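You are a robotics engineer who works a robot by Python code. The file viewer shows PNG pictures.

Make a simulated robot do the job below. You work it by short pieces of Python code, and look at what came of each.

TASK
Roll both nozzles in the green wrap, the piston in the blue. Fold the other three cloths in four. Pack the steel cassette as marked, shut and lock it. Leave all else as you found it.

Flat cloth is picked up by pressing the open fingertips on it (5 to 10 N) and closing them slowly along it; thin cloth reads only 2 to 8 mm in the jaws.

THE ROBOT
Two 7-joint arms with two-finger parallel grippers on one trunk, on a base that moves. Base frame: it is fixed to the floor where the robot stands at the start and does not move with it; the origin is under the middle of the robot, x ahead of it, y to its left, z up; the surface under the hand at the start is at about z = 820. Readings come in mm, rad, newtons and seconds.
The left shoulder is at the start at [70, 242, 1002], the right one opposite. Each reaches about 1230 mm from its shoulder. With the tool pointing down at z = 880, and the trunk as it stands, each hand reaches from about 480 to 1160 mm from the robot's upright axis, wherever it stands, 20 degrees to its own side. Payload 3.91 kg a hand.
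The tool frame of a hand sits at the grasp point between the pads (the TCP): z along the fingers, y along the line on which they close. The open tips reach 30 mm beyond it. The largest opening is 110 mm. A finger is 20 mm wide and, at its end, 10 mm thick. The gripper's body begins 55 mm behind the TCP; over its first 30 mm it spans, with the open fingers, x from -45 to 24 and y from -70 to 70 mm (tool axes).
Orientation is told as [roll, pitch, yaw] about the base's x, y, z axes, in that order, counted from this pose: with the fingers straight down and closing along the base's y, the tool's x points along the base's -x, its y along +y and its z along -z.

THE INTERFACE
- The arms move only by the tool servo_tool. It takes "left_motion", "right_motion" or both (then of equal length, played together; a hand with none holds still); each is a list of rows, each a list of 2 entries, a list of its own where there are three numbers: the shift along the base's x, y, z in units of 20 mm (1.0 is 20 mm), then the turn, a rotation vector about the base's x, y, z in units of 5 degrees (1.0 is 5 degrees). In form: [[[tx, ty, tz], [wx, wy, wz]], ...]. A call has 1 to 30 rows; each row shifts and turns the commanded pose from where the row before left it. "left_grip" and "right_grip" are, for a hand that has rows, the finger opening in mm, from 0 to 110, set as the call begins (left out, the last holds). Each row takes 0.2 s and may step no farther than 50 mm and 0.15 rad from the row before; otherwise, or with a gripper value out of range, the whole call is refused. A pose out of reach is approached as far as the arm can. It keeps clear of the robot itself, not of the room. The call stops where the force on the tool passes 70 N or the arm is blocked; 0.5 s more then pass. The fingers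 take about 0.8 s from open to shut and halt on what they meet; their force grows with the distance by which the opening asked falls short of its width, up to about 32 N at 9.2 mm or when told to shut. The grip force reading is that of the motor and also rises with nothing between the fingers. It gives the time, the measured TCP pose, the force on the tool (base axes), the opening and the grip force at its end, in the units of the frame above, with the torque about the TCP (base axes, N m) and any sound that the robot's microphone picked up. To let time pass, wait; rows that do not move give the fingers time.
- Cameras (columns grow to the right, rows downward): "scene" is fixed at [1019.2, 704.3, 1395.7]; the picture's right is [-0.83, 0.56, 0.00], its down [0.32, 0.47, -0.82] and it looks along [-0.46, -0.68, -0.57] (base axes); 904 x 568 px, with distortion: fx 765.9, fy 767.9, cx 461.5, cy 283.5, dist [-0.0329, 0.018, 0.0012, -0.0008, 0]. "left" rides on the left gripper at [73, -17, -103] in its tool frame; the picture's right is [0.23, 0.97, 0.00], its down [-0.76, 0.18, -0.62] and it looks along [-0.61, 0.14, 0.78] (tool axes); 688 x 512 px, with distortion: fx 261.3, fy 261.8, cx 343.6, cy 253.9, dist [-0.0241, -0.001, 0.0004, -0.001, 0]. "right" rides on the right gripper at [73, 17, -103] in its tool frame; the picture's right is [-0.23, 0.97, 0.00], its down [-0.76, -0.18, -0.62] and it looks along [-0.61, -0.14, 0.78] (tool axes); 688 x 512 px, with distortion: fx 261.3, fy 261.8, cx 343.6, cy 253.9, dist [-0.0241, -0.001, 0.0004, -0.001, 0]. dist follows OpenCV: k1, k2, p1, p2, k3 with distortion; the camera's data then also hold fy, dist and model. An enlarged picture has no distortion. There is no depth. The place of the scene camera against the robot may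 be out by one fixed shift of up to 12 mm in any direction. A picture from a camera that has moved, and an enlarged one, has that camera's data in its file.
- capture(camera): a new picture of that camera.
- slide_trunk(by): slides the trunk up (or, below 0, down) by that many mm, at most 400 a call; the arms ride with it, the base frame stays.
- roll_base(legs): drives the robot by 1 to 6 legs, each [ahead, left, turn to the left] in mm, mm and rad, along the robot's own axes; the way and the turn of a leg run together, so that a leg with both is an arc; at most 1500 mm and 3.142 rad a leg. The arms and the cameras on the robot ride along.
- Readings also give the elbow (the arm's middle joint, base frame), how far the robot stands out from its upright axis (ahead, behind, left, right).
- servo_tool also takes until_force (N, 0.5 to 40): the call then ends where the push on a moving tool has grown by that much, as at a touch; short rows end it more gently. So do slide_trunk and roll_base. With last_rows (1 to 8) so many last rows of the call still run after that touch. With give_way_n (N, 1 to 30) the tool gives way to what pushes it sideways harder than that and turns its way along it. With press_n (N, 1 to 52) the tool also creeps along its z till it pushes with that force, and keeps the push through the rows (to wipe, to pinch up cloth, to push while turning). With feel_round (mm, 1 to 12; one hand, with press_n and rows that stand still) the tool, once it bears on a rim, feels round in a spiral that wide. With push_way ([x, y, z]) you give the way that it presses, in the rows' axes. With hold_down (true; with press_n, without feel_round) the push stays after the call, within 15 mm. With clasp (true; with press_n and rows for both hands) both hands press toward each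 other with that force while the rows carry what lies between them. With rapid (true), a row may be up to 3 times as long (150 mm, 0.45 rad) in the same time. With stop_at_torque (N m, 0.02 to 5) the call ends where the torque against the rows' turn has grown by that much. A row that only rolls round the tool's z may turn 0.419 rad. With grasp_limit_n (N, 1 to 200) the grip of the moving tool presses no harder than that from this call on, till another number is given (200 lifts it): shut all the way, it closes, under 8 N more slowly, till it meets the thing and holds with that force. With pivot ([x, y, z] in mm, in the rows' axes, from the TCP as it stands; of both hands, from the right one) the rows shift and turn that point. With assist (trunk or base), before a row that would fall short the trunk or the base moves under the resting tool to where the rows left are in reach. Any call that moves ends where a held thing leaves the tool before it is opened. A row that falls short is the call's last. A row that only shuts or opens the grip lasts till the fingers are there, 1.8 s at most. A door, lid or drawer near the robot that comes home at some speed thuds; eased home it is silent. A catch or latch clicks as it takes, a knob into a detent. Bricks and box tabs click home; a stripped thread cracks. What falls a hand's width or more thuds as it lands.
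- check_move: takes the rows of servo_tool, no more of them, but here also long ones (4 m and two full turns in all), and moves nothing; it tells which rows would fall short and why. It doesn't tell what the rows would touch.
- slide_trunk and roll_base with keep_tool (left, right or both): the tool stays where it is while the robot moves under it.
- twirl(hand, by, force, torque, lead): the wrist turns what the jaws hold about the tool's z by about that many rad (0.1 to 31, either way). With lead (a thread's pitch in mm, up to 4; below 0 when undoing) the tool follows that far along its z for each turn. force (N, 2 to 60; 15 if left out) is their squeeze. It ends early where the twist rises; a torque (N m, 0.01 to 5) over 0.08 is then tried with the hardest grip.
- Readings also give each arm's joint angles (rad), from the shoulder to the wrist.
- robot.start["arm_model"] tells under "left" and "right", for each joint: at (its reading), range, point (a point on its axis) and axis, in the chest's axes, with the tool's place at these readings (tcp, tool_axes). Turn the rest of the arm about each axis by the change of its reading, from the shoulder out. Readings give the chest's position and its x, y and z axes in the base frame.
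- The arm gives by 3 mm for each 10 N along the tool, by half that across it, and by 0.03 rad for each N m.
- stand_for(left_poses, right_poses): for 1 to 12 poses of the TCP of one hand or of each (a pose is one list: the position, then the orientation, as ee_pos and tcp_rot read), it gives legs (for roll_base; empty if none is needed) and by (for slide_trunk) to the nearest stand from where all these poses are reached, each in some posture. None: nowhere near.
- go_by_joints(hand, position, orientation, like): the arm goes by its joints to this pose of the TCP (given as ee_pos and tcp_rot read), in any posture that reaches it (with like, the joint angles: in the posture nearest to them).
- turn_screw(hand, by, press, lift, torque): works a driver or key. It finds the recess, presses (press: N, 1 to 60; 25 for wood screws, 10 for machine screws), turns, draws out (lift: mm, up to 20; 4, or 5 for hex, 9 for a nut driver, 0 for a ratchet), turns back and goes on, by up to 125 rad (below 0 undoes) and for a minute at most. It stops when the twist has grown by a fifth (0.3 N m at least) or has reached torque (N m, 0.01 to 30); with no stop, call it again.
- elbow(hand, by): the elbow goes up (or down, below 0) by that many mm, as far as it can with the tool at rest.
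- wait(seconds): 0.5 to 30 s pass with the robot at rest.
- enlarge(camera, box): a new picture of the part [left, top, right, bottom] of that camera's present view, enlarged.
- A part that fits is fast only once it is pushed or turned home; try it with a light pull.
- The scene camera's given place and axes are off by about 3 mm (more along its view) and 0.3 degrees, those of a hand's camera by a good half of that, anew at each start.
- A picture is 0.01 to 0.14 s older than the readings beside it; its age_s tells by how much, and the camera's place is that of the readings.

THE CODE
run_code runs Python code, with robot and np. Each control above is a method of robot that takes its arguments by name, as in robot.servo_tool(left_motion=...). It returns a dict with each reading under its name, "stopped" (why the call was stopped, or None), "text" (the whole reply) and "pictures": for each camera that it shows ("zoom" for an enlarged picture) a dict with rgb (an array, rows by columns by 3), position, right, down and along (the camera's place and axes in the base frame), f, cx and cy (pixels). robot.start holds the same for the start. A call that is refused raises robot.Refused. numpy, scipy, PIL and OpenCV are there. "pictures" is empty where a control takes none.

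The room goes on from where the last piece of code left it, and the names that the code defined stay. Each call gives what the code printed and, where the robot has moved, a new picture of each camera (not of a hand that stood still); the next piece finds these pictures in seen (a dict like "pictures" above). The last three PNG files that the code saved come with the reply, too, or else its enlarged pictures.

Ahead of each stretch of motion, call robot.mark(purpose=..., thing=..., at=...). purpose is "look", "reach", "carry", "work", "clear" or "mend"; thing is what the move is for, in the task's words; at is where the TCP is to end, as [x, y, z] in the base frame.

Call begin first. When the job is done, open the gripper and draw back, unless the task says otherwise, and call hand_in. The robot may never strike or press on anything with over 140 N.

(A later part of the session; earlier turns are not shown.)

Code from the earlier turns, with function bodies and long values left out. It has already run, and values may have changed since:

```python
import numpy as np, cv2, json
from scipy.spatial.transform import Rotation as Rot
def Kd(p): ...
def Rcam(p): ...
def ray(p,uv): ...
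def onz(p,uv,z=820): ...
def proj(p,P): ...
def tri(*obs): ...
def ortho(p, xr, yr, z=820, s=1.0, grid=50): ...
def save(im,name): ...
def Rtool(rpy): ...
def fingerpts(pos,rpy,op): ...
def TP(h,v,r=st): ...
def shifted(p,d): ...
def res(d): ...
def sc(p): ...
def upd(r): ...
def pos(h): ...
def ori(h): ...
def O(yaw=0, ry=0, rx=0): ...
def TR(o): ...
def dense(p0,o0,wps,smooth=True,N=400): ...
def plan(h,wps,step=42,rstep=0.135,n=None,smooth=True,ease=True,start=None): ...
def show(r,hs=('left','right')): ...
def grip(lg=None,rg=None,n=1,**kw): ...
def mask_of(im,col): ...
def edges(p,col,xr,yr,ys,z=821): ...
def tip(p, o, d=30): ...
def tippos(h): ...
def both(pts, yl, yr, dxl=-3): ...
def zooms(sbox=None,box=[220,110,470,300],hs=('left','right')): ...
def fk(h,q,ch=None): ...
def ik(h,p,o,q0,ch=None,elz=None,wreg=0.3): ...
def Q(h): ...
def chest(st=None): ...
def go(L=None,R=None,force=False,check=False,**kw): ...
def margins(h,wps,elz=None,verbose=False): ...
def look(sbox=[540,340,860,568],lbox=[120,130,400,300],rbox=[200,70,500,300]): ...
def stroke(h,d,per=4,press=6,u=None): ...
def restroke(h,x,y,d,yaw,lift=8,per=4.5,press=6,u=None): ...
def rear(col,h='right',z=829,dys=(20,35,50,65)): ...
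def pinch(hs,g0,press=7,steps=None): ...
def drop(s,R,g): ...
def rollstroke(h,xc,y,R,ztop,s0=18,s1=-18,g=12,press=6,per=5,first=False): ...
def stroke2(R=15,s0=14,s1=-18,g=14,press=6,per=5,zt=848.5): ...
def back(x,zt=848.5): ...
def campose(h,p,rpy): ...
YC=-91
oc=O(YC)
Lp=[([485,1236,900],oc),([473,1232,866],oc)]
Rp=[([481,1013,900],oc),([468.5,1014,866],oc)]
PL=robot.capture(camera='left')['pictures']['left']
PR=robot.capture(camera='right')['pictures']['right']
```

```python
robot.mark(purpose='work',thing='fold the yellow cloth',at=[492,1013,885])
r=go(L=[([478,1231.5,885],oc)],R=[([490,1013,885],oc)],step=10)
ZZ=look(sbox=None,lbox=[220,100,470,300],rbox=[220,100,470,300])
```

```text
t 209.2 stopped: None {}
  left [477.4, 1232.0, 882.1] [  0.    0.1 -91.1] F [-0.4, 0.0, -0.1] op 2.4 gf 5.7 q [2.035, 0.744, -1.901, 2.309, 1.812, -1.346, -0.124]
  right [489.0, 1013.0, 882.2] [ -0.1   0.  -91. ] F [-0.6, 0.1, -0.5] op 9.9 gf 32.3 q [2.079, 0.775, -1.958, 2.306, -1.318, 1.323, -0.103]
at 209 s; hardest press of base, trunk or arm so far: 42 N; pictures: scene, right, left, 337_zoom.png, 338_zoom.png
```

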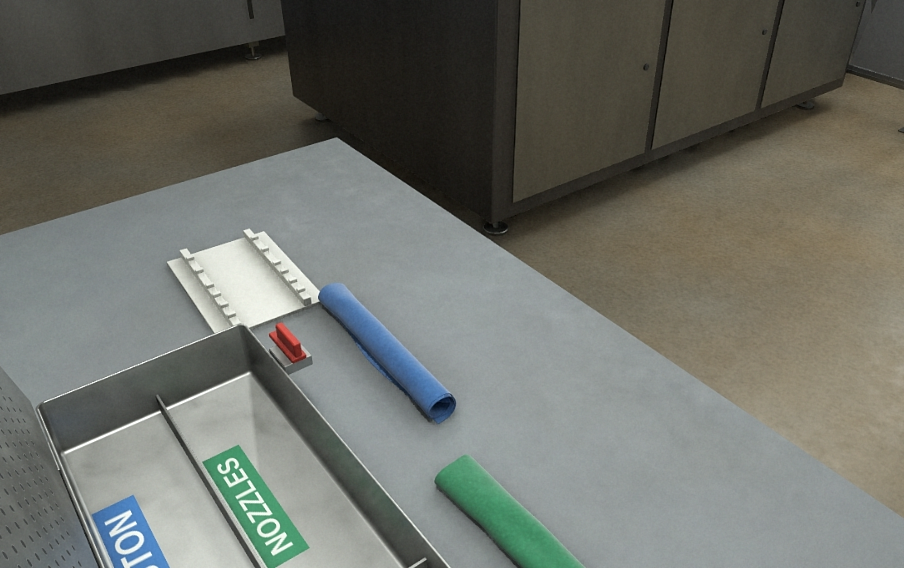

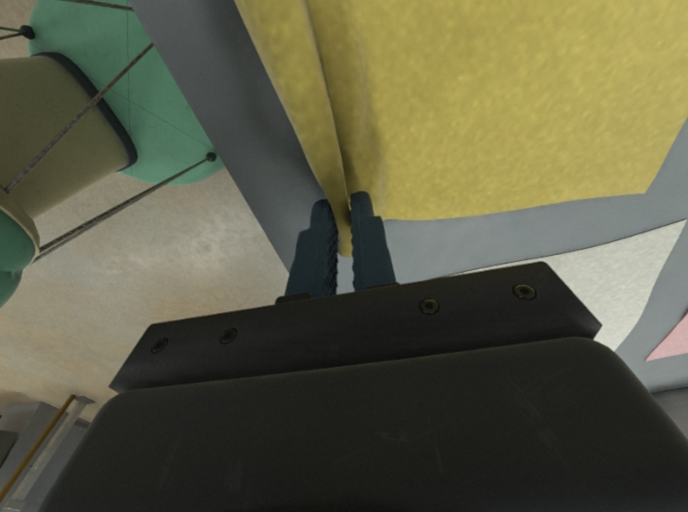

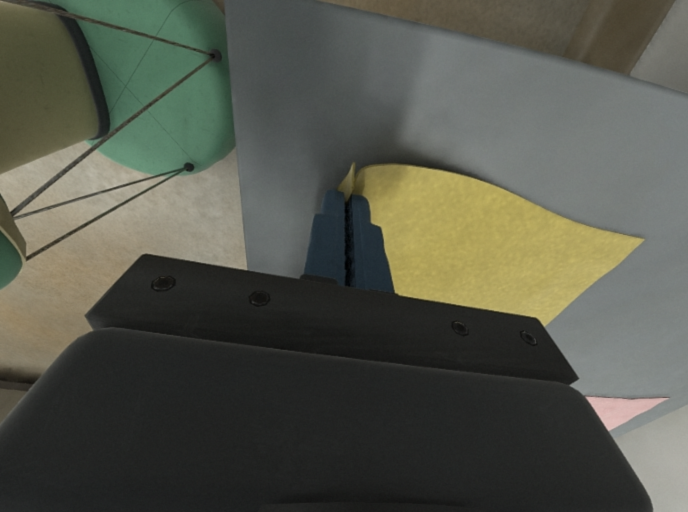

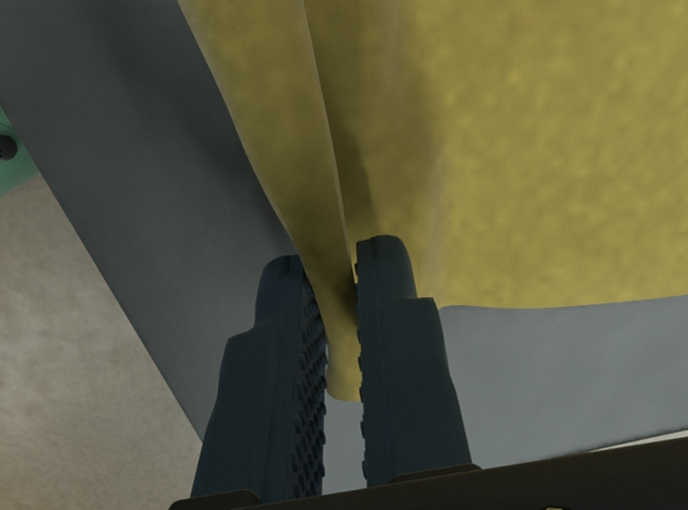

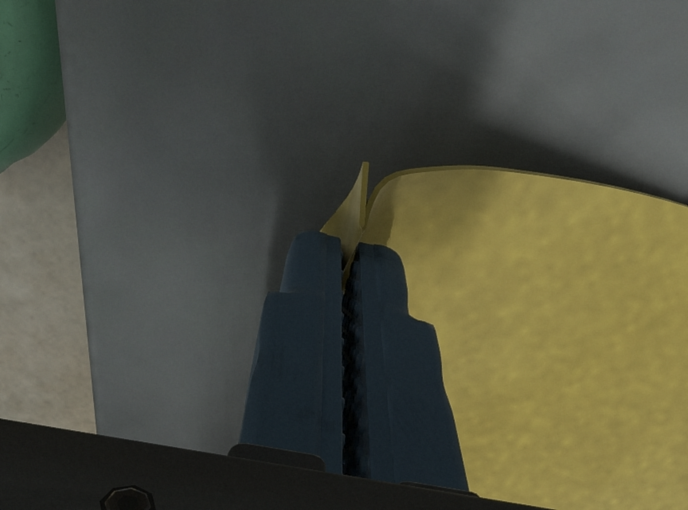

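```python
print(onz(seen['right'],(646,193),821.5),onz(seen['left'],(644,239),821.5))
def two(ptsL,ptsR,yaw):
    return dict(L=[tip([x,y,z],O(yaw,a)) for x,y,z,a in ptsL],R=[tip([x,y,z],O(yaw,a)) for x,y,z,a in ptsR])
W=two([(505,1231,893,0),(560,1229.5,917,4),(625,1228,890,10),(668,1227,855,14)],[(515,1013,895,0),(570,1011.5,919,4),(634,1010,892,10),(677,1009,855,14)],YC)
r=go(**W,step=20,rstep=0.06)
ZZ=look(sbox=None,lbox=[200,60,500,300],rbox=[200,60,500,300])
```

```text
[695.33111706 959.09872351 821.5       ] [ 721.30346995 1242.52658905  821.5       ]
t 212.5 stopped: None {}
  left [675.6, 1226.5, 883.6] [-14.   -0.2 -90.9] F [0.0, 0.1, -0.2] op 2.5 gf 4.8 q [1.915, 0.586, -1.888, 1.751, 2.037, -1.518, -0.532]
  right [683.7, 1009.0, 883.4] [-13.9  -0.2 -90.9] F [-0.6, 0.2, -0.4] op 8.7 gf 28.7 q [1.955, 0.634, -1.946, 1.761, -1.089, 1.497, -0.522]
at 213 s; hardest press of base, trunk or arm so far: 42 N; pictures: scene, right, left, 342_zoom.png, 343_zoom.png
```

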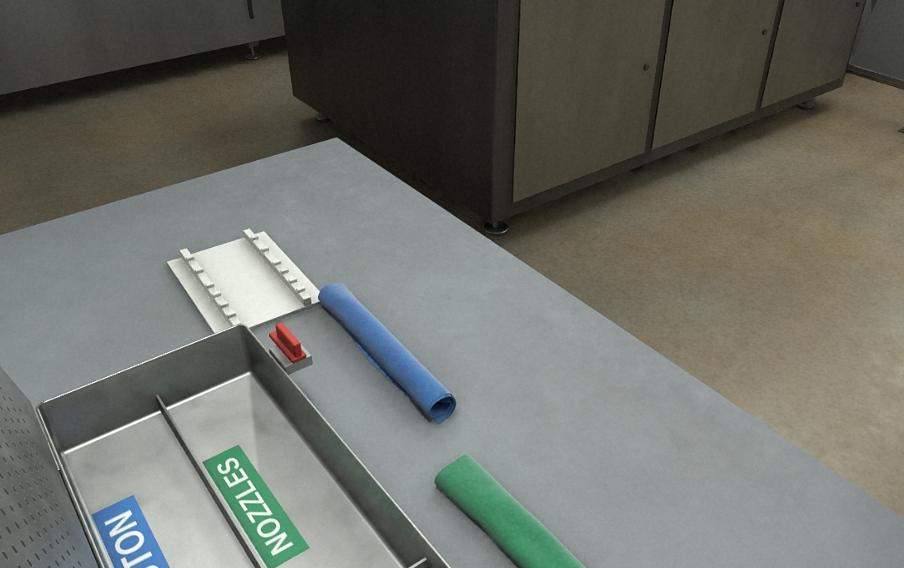

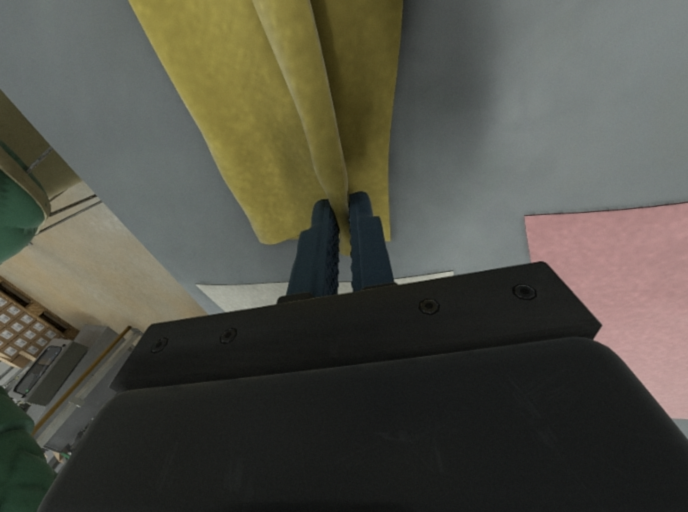

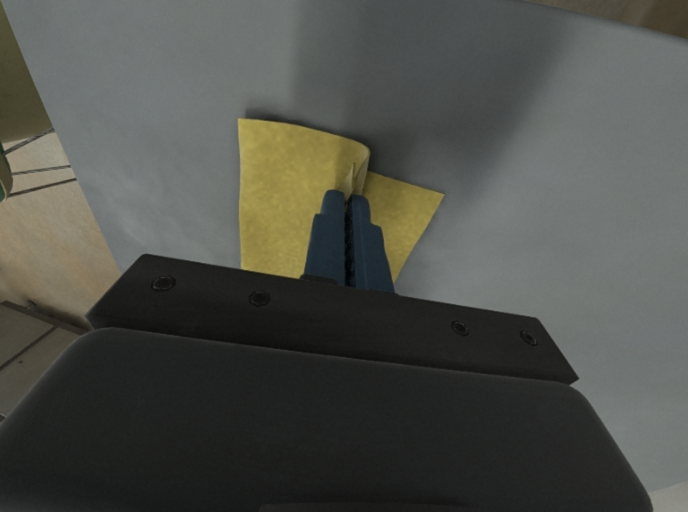

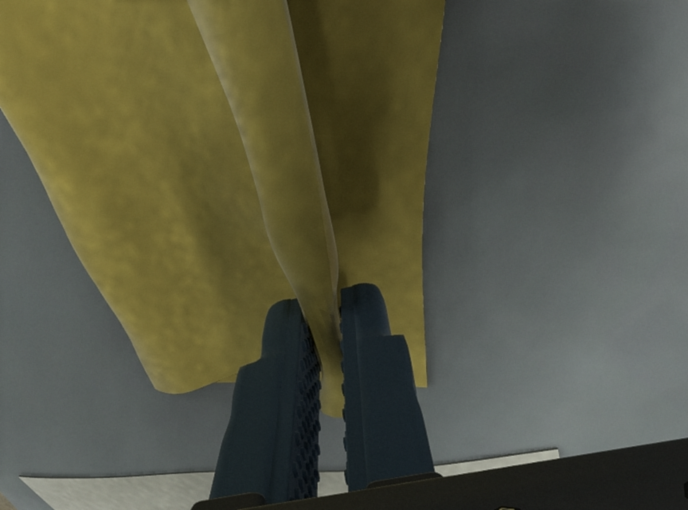

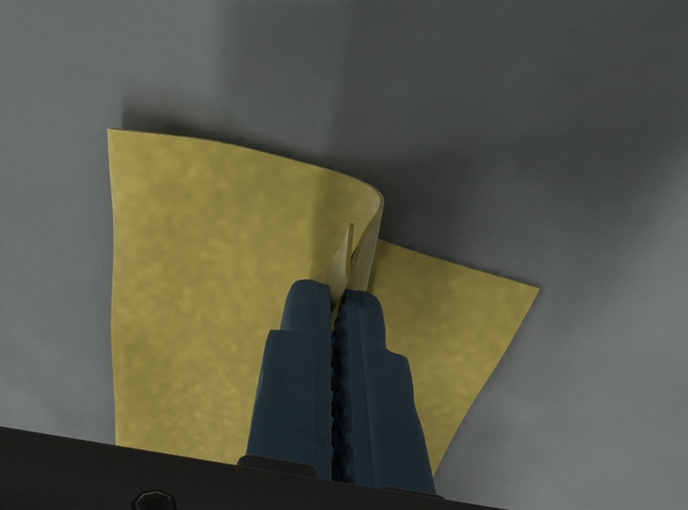

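```python
cR=onz(ZZ['right'],(428,386),821.5);cL=onz(ZZ['left'],(541,288),821.5);print(cR,cL)
def targets(cR,cL,mR,mL,sR=32,sL=32):
    e=(cL-cR)[:2];e/=np.linalg.norm(e);n=np.array([e[1],-e[0]])
    return cR[:2]+sR*e-mR*n,cL[:2]-sL*e-mL*n,np.degrees(np.arctan2(n[1],n[0]))
tR,tL,ang=targets(cR,cL,27,33,33,33);print(tR,tL,ang)
def OL(ang,lean): return Rot.from_euler('z',ang,degrees=True)*O(-90,lean)
r=go(L=[tip([*tL,832],OL(ang,16))],R=[tip([*tR,832],OL(ang,16))],step=8,rstep=0.04)
robot.mark(purpose='clear',thing='edge of the yellow cloth',at=(pos('right')+[15,0,50]).tolist())
r=go(L=[(pos('left')+[0,0,4],None)],R=[(pos('right')+[0,0,4],None)],lg=34,rg=34,n=2,quiet=True)
r=go(L=[(pos('left')+[18,0,50],OL(ang,6))],R=[(pos('right')+[18,0,50],OL(ang,6))],step=14)
ZZ=look(sbox=None,lbox=[150,20,550,300],rbox=[150,20,550,300])
```

```text
[694.47746943 959.81998987 821.5       ] [ 724.75618208 1241.98430922  821.5       ]
[671.15257039 995.51241322] [ 688.4235813 1212.6936602] -6.124902944800979
t 214.2 stopped: None {}
  left [696.4, 1212.1, 862.0] [-15.9   0.  -96.1] F [-0.3, -0.6, 2.4] op 2.5 gf 5.7 q [1.878, 0.531, -1.897, 1.674, 2.037, -1.543, -0.642]
  right [679.6, 994.2, 861.2] [-16.4   0.  -96.3] F [-0.1, 0.8, 0.1] op 8.7 gf 29.0 q [1.93, 0.661, -1.96, 1.765, -1.068, 1.48, -0.457]
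t 217.9 stopped: None {}
  left [713.9, 1212.3, 915.3] [ -6.5   0.  -96.2] F [0.2, 0.3, 0.1] op 34.4 gf 0.0 q [1.944, 0.548, -1.871, 1.695, 1.958, -1.499, -0.627]
  right [697.4, 995.2, 915.8] [ -5.9  -0.1 -95.8] F [-0.6, -0.2, -0.4] op 33.7 gf 0.1 q [2.012, 0.665, -1.95, 1.787, -1.168, 1.449, -0.431]
at 218 s; hardest press of base, trunk or arm so far: 42 N; pictures: scene, right, left, 351_zoom.png, 352_zoom.png
```

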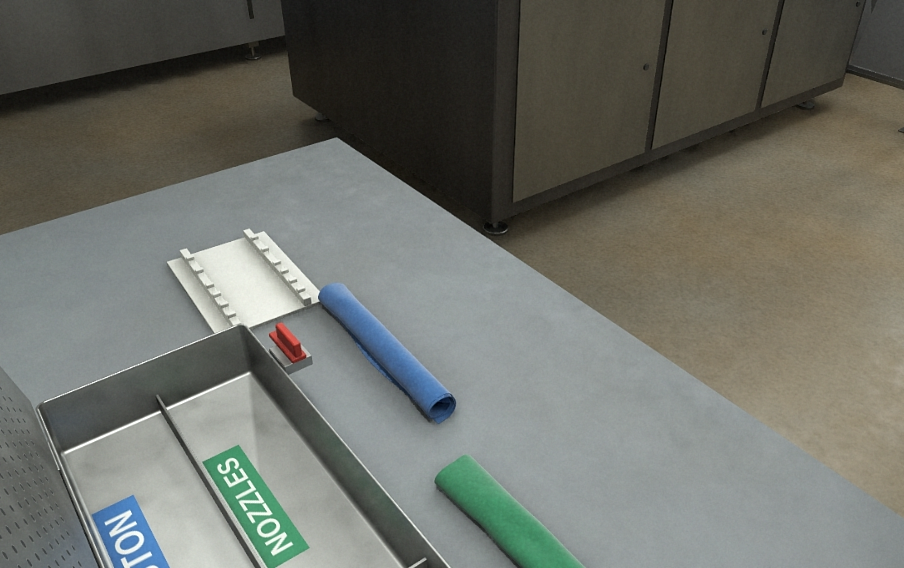

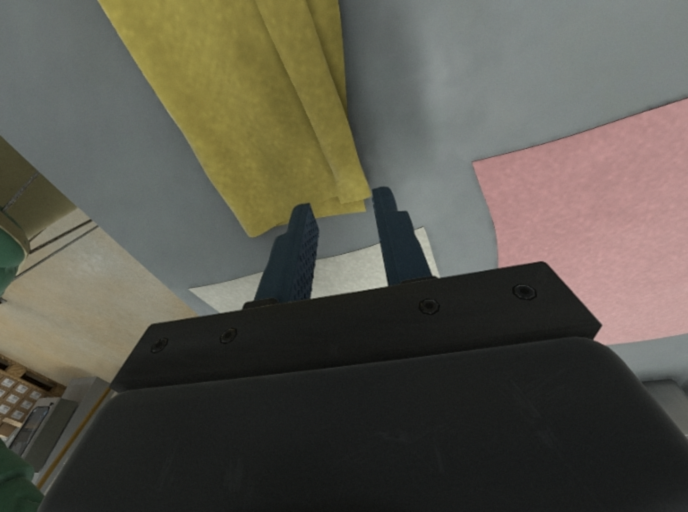

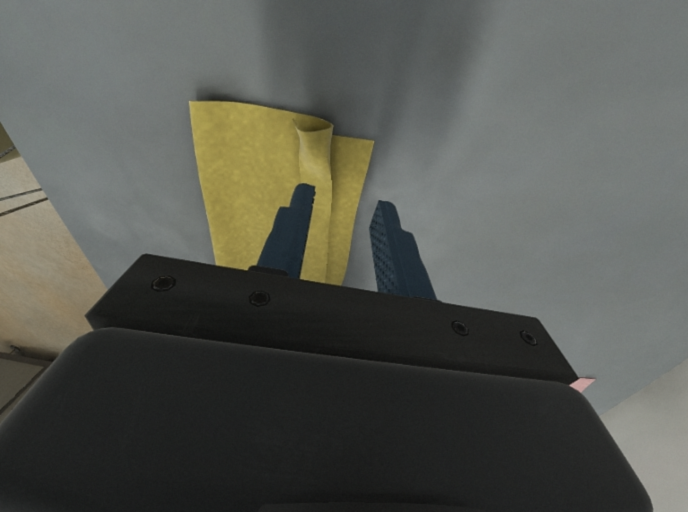

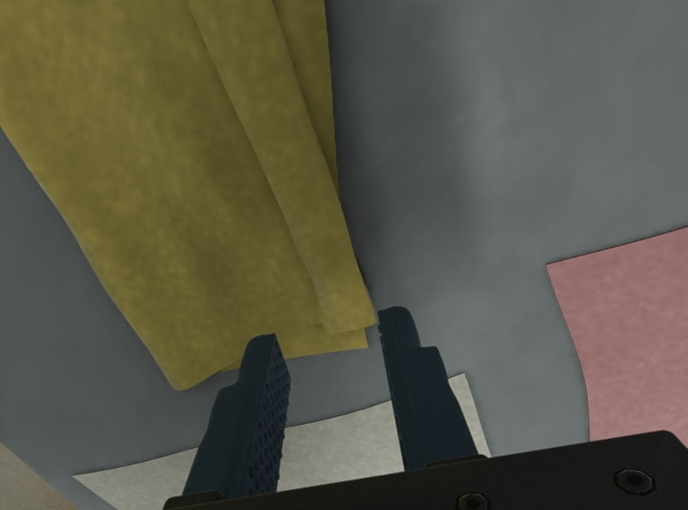

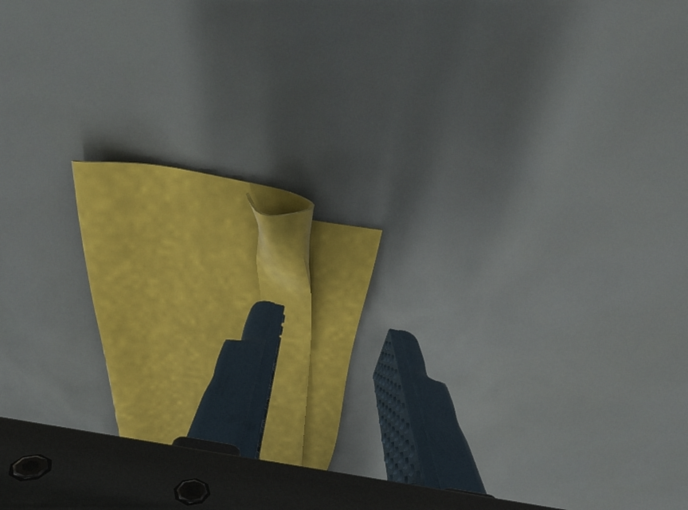

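```python
upd(robot.wait(seconds=4))
ZZ=look(sbox=None,lbox=[150,20,550,300],rbox=[150,20,550,300])
```

```text
at 222 s; hardest press of base, trunk or arm so far: 42 N; pictures: scene, 355_zoom.png, 356_zoom.png
```

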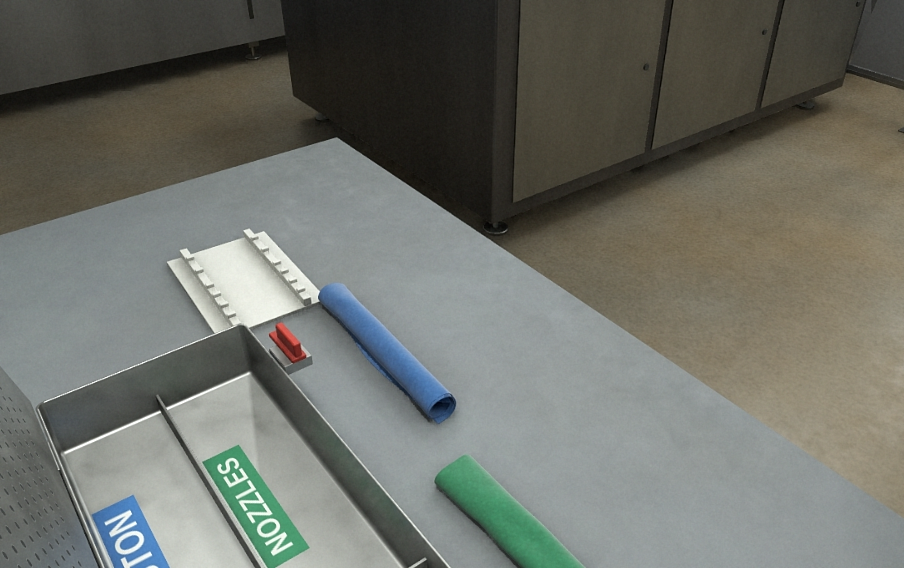

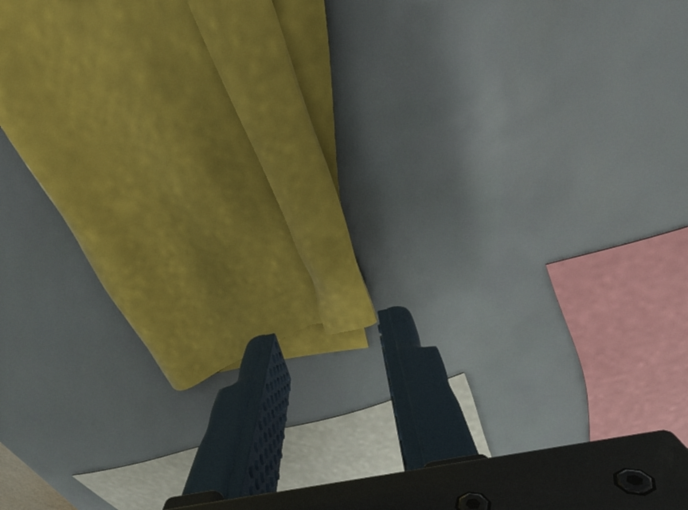

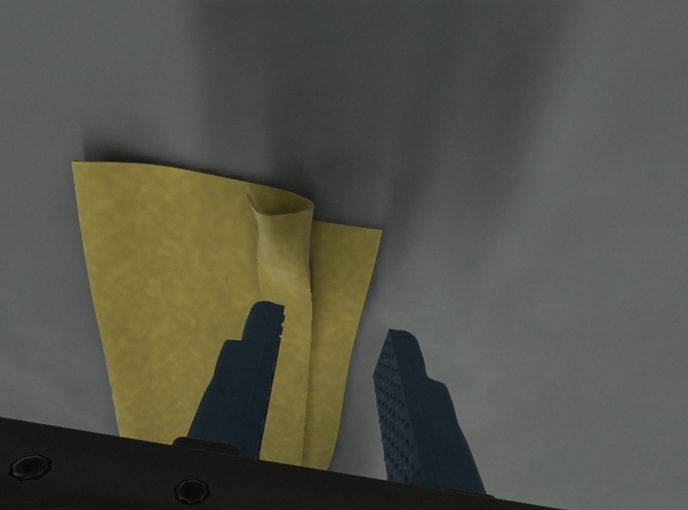

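```python
PL=robot.capture(camera='left')['pictures']['left'];PR=robot.capture(camera='right')['pictures']['right']
a=ortho(PL,(540,760),(1100,1280),z=827,s=3,grid=20);b=ortho(PR,(540,760),(930,1110),z=827,s=3,grid=20)
save(np.hstack([a,b]),'o1.png')
A=robot.enlarge(camera='left',box=[270,100,390,190])['pictures']['zoom'];save(A['rgb'],'a.png')
B=robot.enlarge(camera='right',box=[270,140,400,240])['pictures']['zoom'];save(B['rgb'],'b.png')
```

```text
at 222 s; hardest press of base, trunk or arm so far: 42 N; pictures: o1.png, a.png, b.png
```

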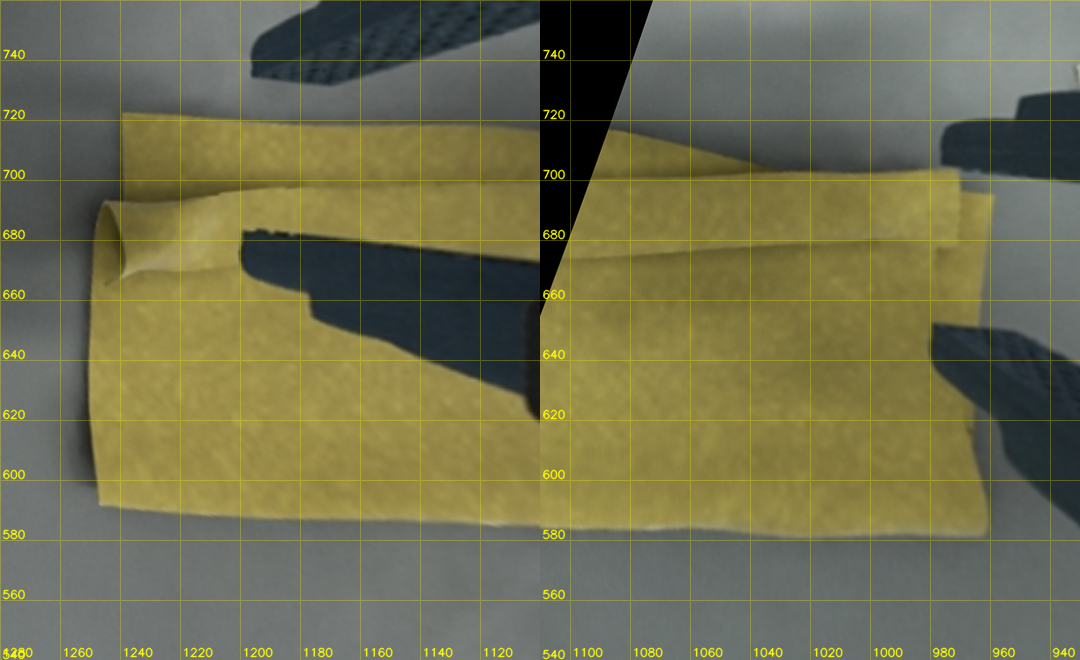

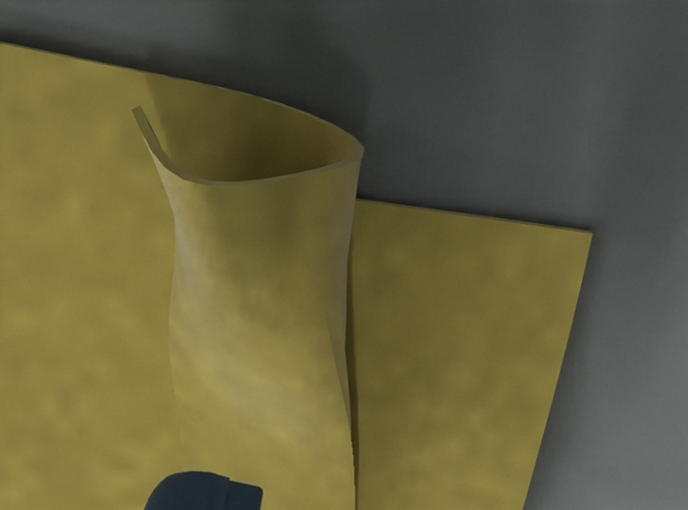

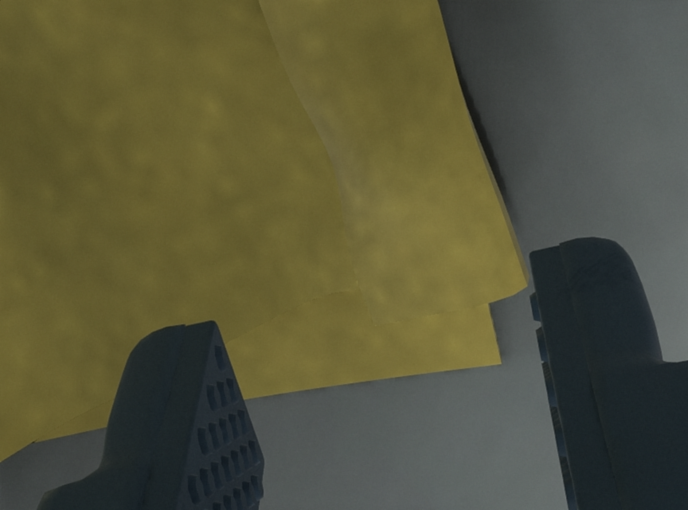

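```python
robot.mark(purpose='mend',thing='hem of the yellow cloth',at=[760,1018,856])
o4=O(-93)
r=go(L=[([692,1194,880],o4),([687,1192,856.3],o4)],R=[([697,1018,880],o4),([693,1020,856.3],o4)],lg=50,rg=50,step=14)
r=go(L=[([757,1188.5,856.3],o4)],R=[([760,1016.5,856.3],o4)],step=6,ease=False)
ZZ=look(sbox=None,lbox=[120,20,520,300],rbox=[120,20,520,300])
```

```text
t 223.8 stopped: None {}
  left [687.2, 1191.9, 856.4] [  0.1   0.  -93. ] F [0.1, 0.3, 0.2] op 50.5 gf 0.0 q [1.916, 0.553, -1.913, 1.824, 1.81, -1.349, -0.449]
  right [693.7, 1020.0, 856.7] [ -0.1  -0.1 -93.4] F [-0.2, -0.2, 0.0] op 49.7 gf 0.0 q [1.972, 0.637, -1.99, 1.85, -1.311, 1.323, -0.379]
t 226.5 stopped: None {}
  left [756.6, 1188.1, 856.1] [  0.1   0.  -93.1] F [-0.4, 0.5, -0.3] op 50.5 gf 0.0 q [1.888, 0.49, -1.911, 1.642, 1.831, -1.367, -0.565]
  right [759.7, 1016.2, 855.8] [ -0.3   0.  -92.9] F [-0.7, -0.2, -0.1] op 49.7 gf 0.2 q [1.939, 0.585, -1.983, 1.681, -1.288, 1.342, -0.501]
at 227 s; hardest press of base, trunk or arm so far: 42 N; pictures: scene, right, left, 366_zoom.png, 367_zoom.png
```

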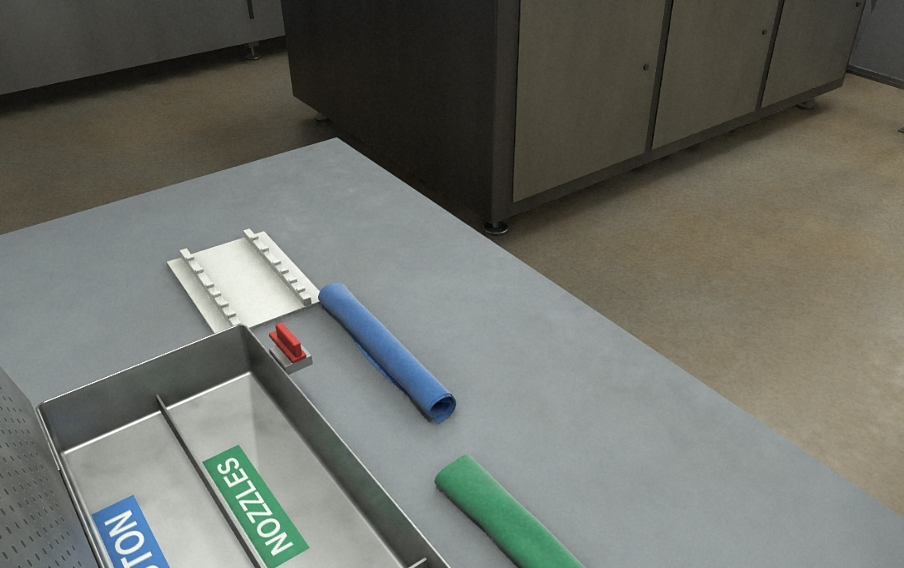

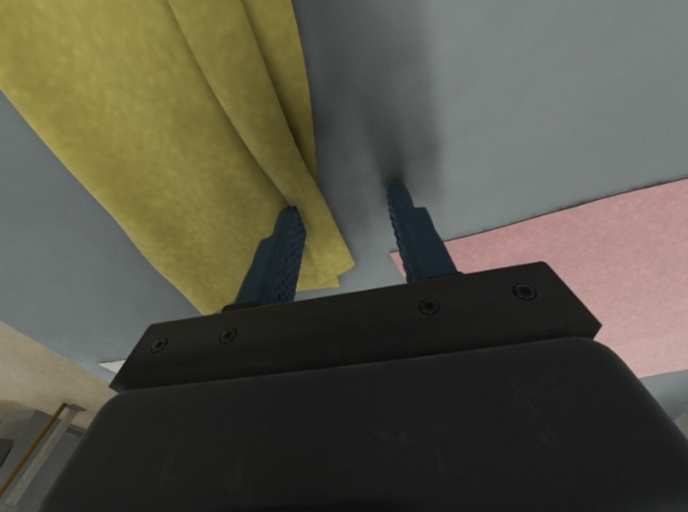

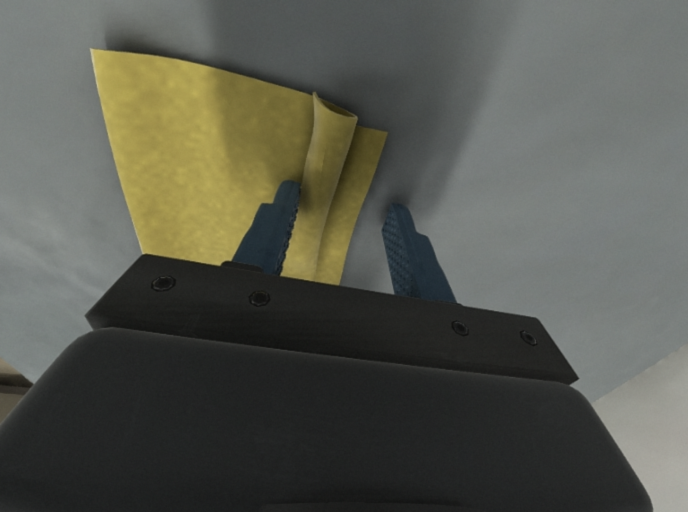

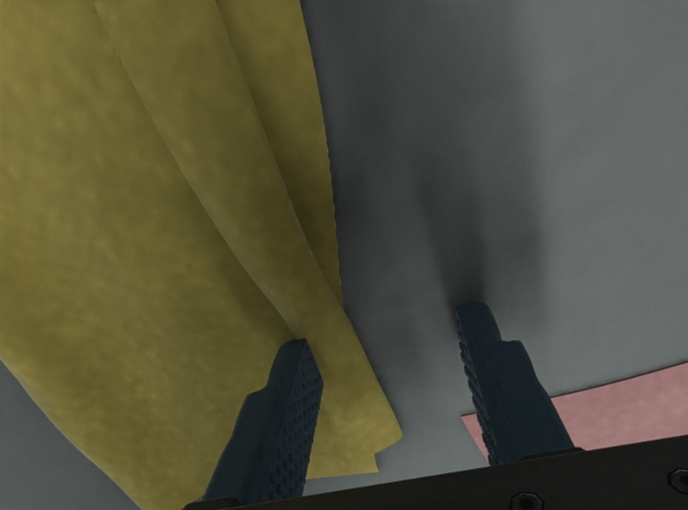

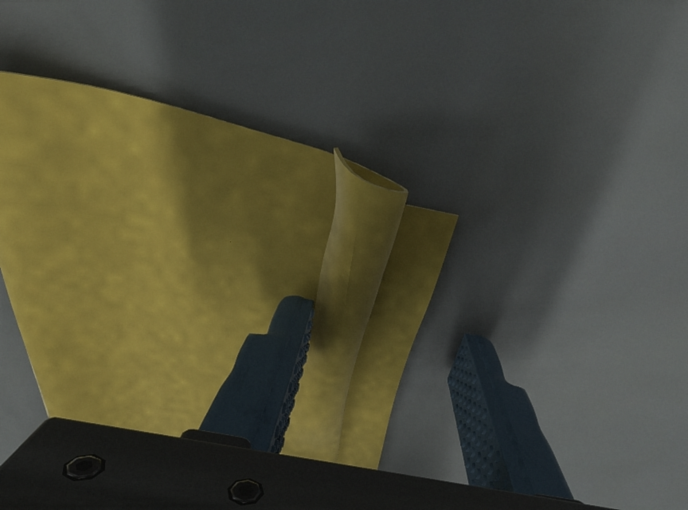

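```python
eL=onz(ZZ['left'],(322,270),825);eR=onz(ZZ['right'],(280,315),825);print(eL,eR)
def OB(ang,lean): return OL(ang,lean)
robot.mark(purpose='mend',thing='hem of the yellow cloth',at=[716,1016,853])
xl,xr=eL[0]-15,eR[0]-13
r=go(L=[([752,1188.3,868],o4),tip([xl,1188,836],OL(-3,-5))],R=[([755,1016.4,868],o4),tip([xr,1016,836],OL(-3,-5))],step=12,quiet=True)
r=go(L=[tip([xl,1188,826],OL(-3,-5.5))],R=[tip([xr,1016,826],OL(-3,-5.5))],lg=6,rg=6,step=4,quiet=True)
r=grip(6,6,n=3,press_n=4)
def leanrow(h,ang,lean):
    d=(OL(ang,lean)*ori(h).inv()).as_rotvec()
    return [[0,0,0],(np.degrees(d)/5).tolist()]
for g in (18,30,42,54,66,78):
    lean=-np.degrees(np.arctan(2.0/(g+10)))
    r=upd(robot.servo_tool(left_motion=[leanrow('left',-3,lean)],right_motion=[leanrow('right',-3,lean)],left_grip=g,right_grip=g,press_n=4))
show(r)
ZZ=look(sbox=None,lbox=[120,20,520,300],rbox=[120,20,520,300])
```

```text
[ 733.17809862 1210.93877809  825.        ] [ 729.40892529 1036.46466067  825.        ]
t 230.4 stopped: None {}
  left [715.2, 1188.4, 853.6] [  5.7   0.1 -93. ] F [1.0, 0.8, 4.0] op 6.3 gf 0.1 q [1.918, 0.538, -1.927, 1.796, 1.726, -1.299, -0.442]
  right [713.3, 1016.1, 853.1] [  5.6  -0.5 -93.4] F [-0.2, -0.5, 1.9] op 6.4 gf 0.1 q [1.972, 0.635, -1.998, 1.847, -1.41, 1.286, -0.356]
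t 236.1 stopped: None {}
  left [715.3, 1188.3, 853.5] [  1.3   0.  -92.6] F [0.8, 0.5, 3.9] op 77.6 gf 0.1 q [1.902, 0.529, -1.911, 1.759, 1.796, -1.346, -0.476]
  right [713.6, 1016.4, 852.9] [  1.2   0.  -92.8] F [0.5, 0.1, 3.9] op 77.6 gf 0.0 q [1.953, 0.632, -1.979, 1.812, -1.337, 1.321, -0.41]
at 236 s; hardest press of base, trunk or arm so far: 42 N; pictures: scene, right, left, 380_zoom.png, 381_zoom.png
```

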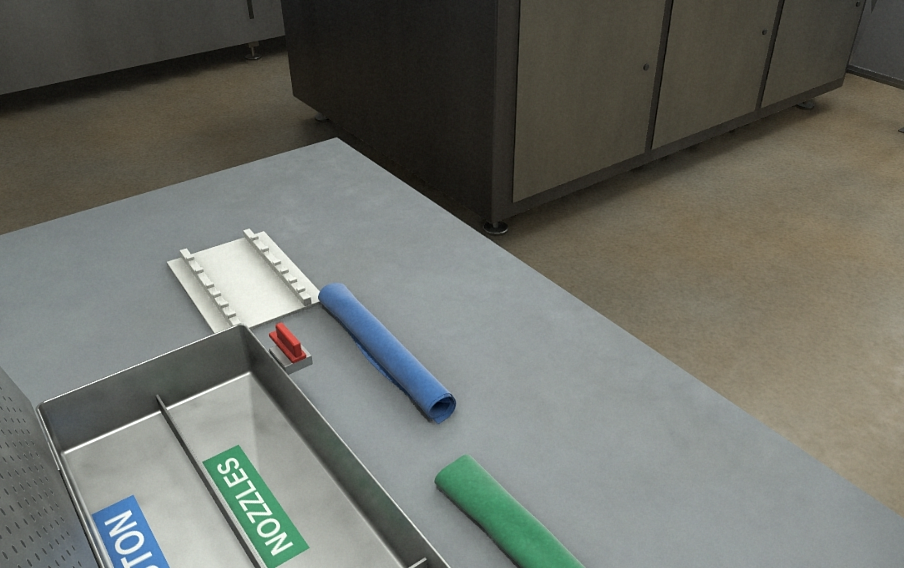

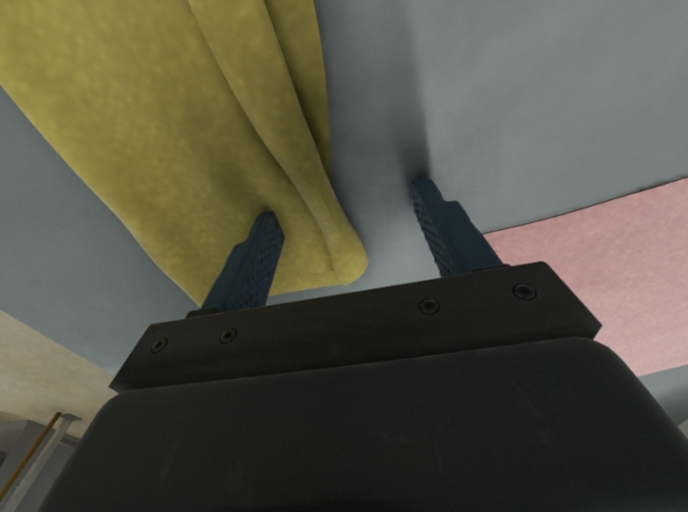

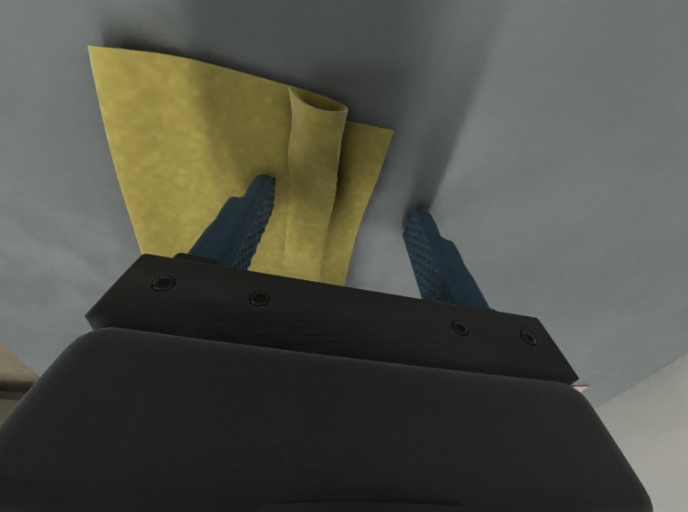

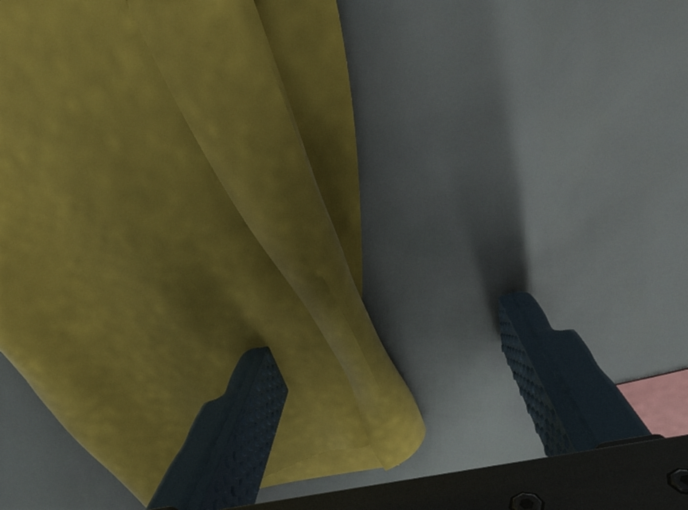

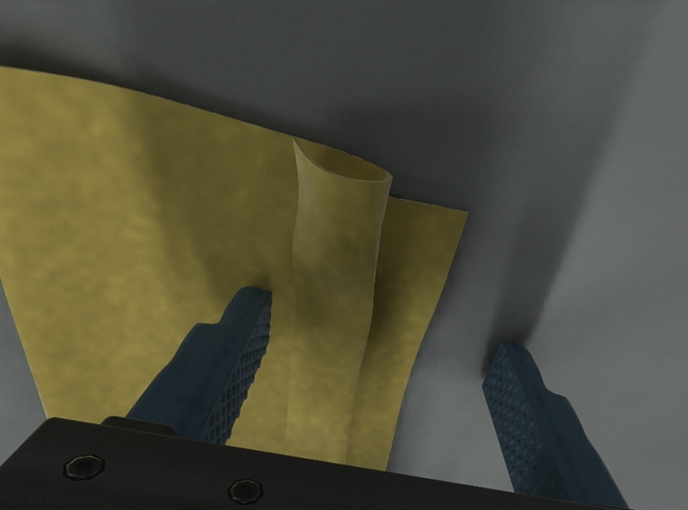

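```python
A=robot.enlarge(camera='left',box=[265,65,380,150])['pictures']['zoom'];save(A['rgb'],'a.png')
B=robot.enlarge(camera='right',box=[275,195,395,295])['pictures']['zoom'];save(B['rgb'],'b.png')
PL=robot.capture(camera='left')['pictures']['left'];PR=robot.capture(camera='right')['pictures']['right']
a=ortho(PL,(560,780),(1100,1280),z=825,s=3,grid=20);b=ortho(PR,(560,780),(930,1110),z=825,s=3,grid=20)
save(np.hstack([a,b]),'o1.png')
```

```text
at 236 s; hardest press of base, trunk or arm so far: 42 N; pictures: a.png, b.png, o1.png
```

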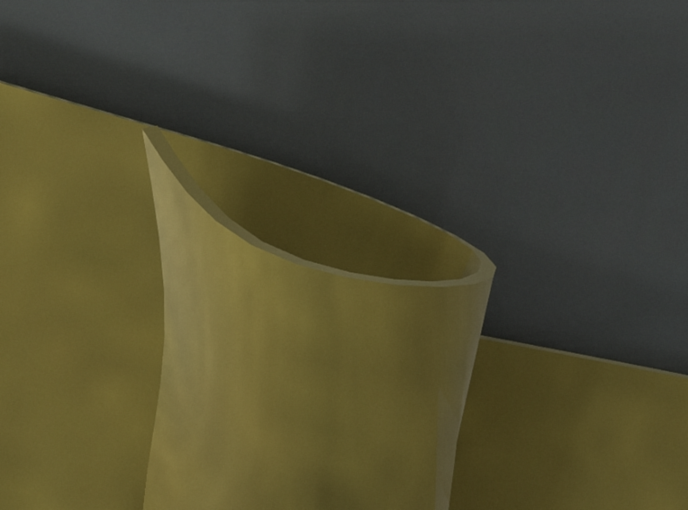

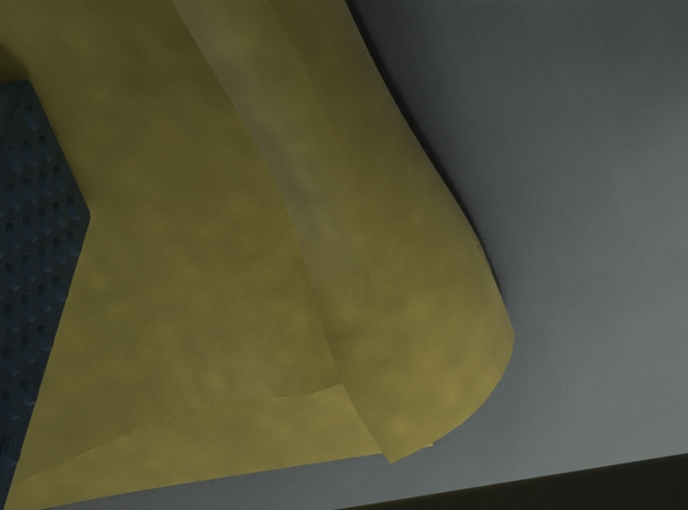

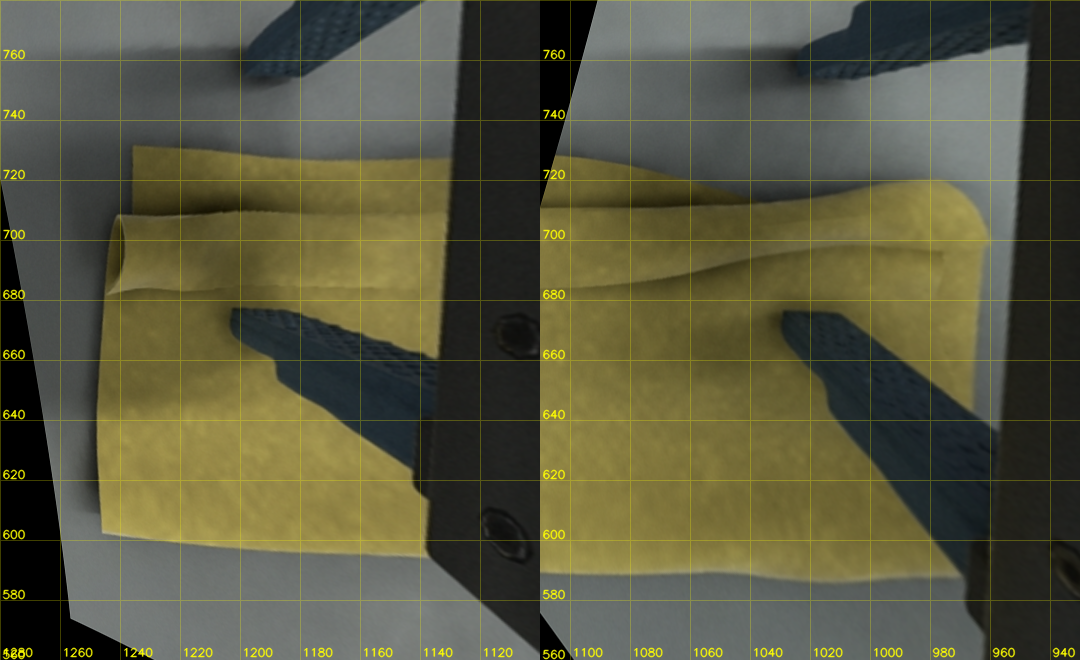

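```python
robot.mark(purpose='mend',thing='hem of the yellow cloth',at=[735,1016,868])
o3=OL(-3,0);g2=77.6/2
def padpath(x0,y,pts): return [([x0+dx+g2,y,z+30],o3) for dx,z in pts]
r=go(L=padpath(684,1188,[(-6,825.5),(0,825.5)]),R=padpath(695,1018,[(-14,825.5),(0,825.5)]),step=5,quiet=True)
pts=[(4,826),(9,832),(15,839)]
r=go(L=padpath(684,1188,pts),R=padpath(695,1018,pts),step=2.5,ease=False)
ZZ=look(sbox=None,lbox=[120,20,520,300],rbox=[120,20,520,300])
```

```text
t 240.7 stopped: None {}
  left [737.8, 1188.2, 869.4] [  0.   -0.1 -93.2] F [-0.2, 0.1, -0.2] op 77.7 gf 0.1 q [1.906, 0.51, -1.899, 1.689, 1.836, -1.377, -0.538]
  right [749.0, 1017.6, 868.4] [ -0.2  -0.1 -92.8] F [-0.2, -0.4, -0.1] op 77.7 gf 0.0 q [1.941, 0.599, -1.955, 1.705, -1.295, 1.368, -0.483]
at 241 s; hardest press of base, trunk or arm so far: 42 N; pictures: scene, right, left, 391_zoom.png, 392_zoom.png
```

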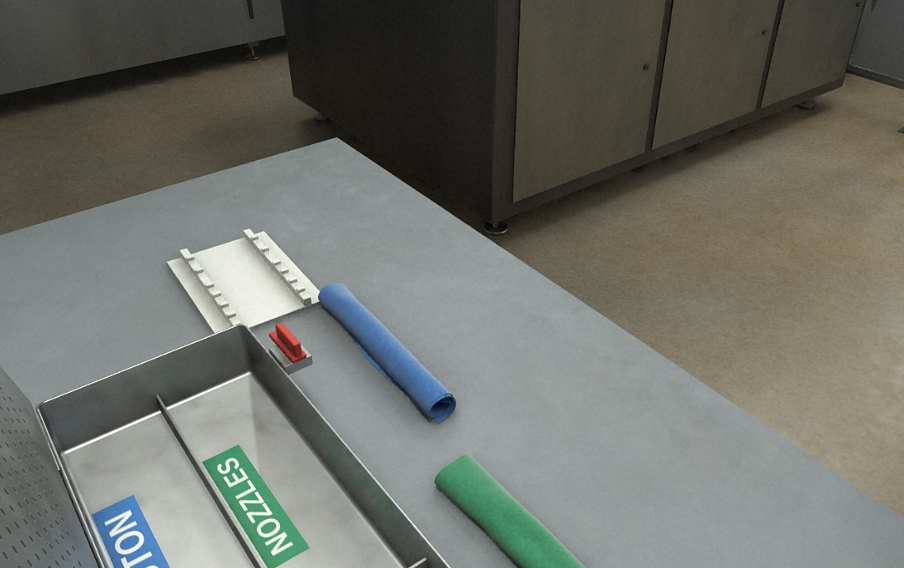

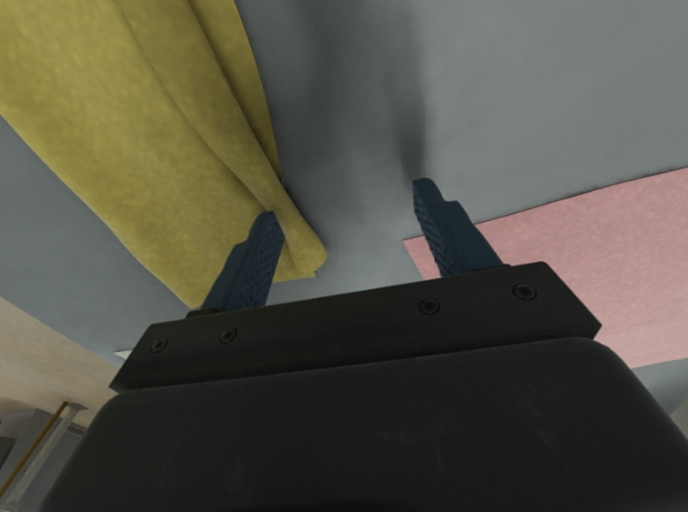

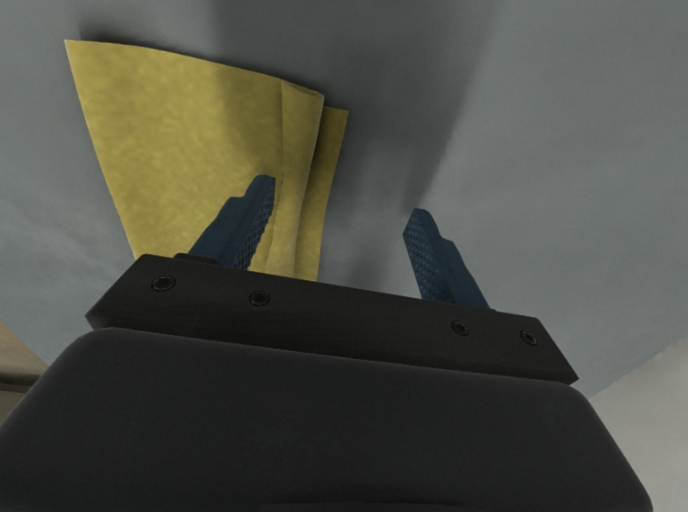

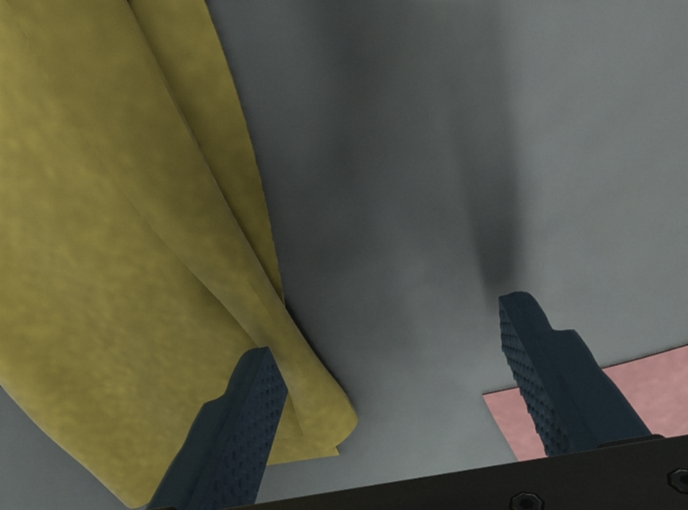

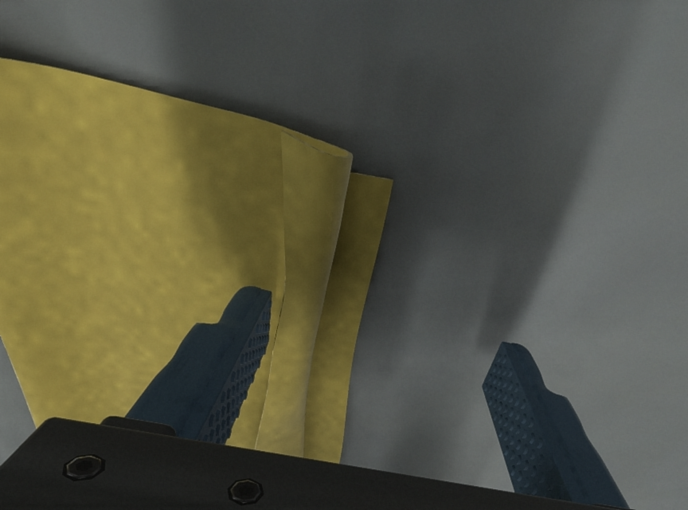

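```python
A=robot.enlarge(camera='left',box=[215,70,365,290])['pictures']['zoom']
B=robot.enlarge(camera='right',box=[210,150,360,290])['pictures']['zoom']
```

```text
at 241 s; hardest press of base, trunk or arm so far: 42 N; pictures: 394_zoom.png, 395_zoom.png
```

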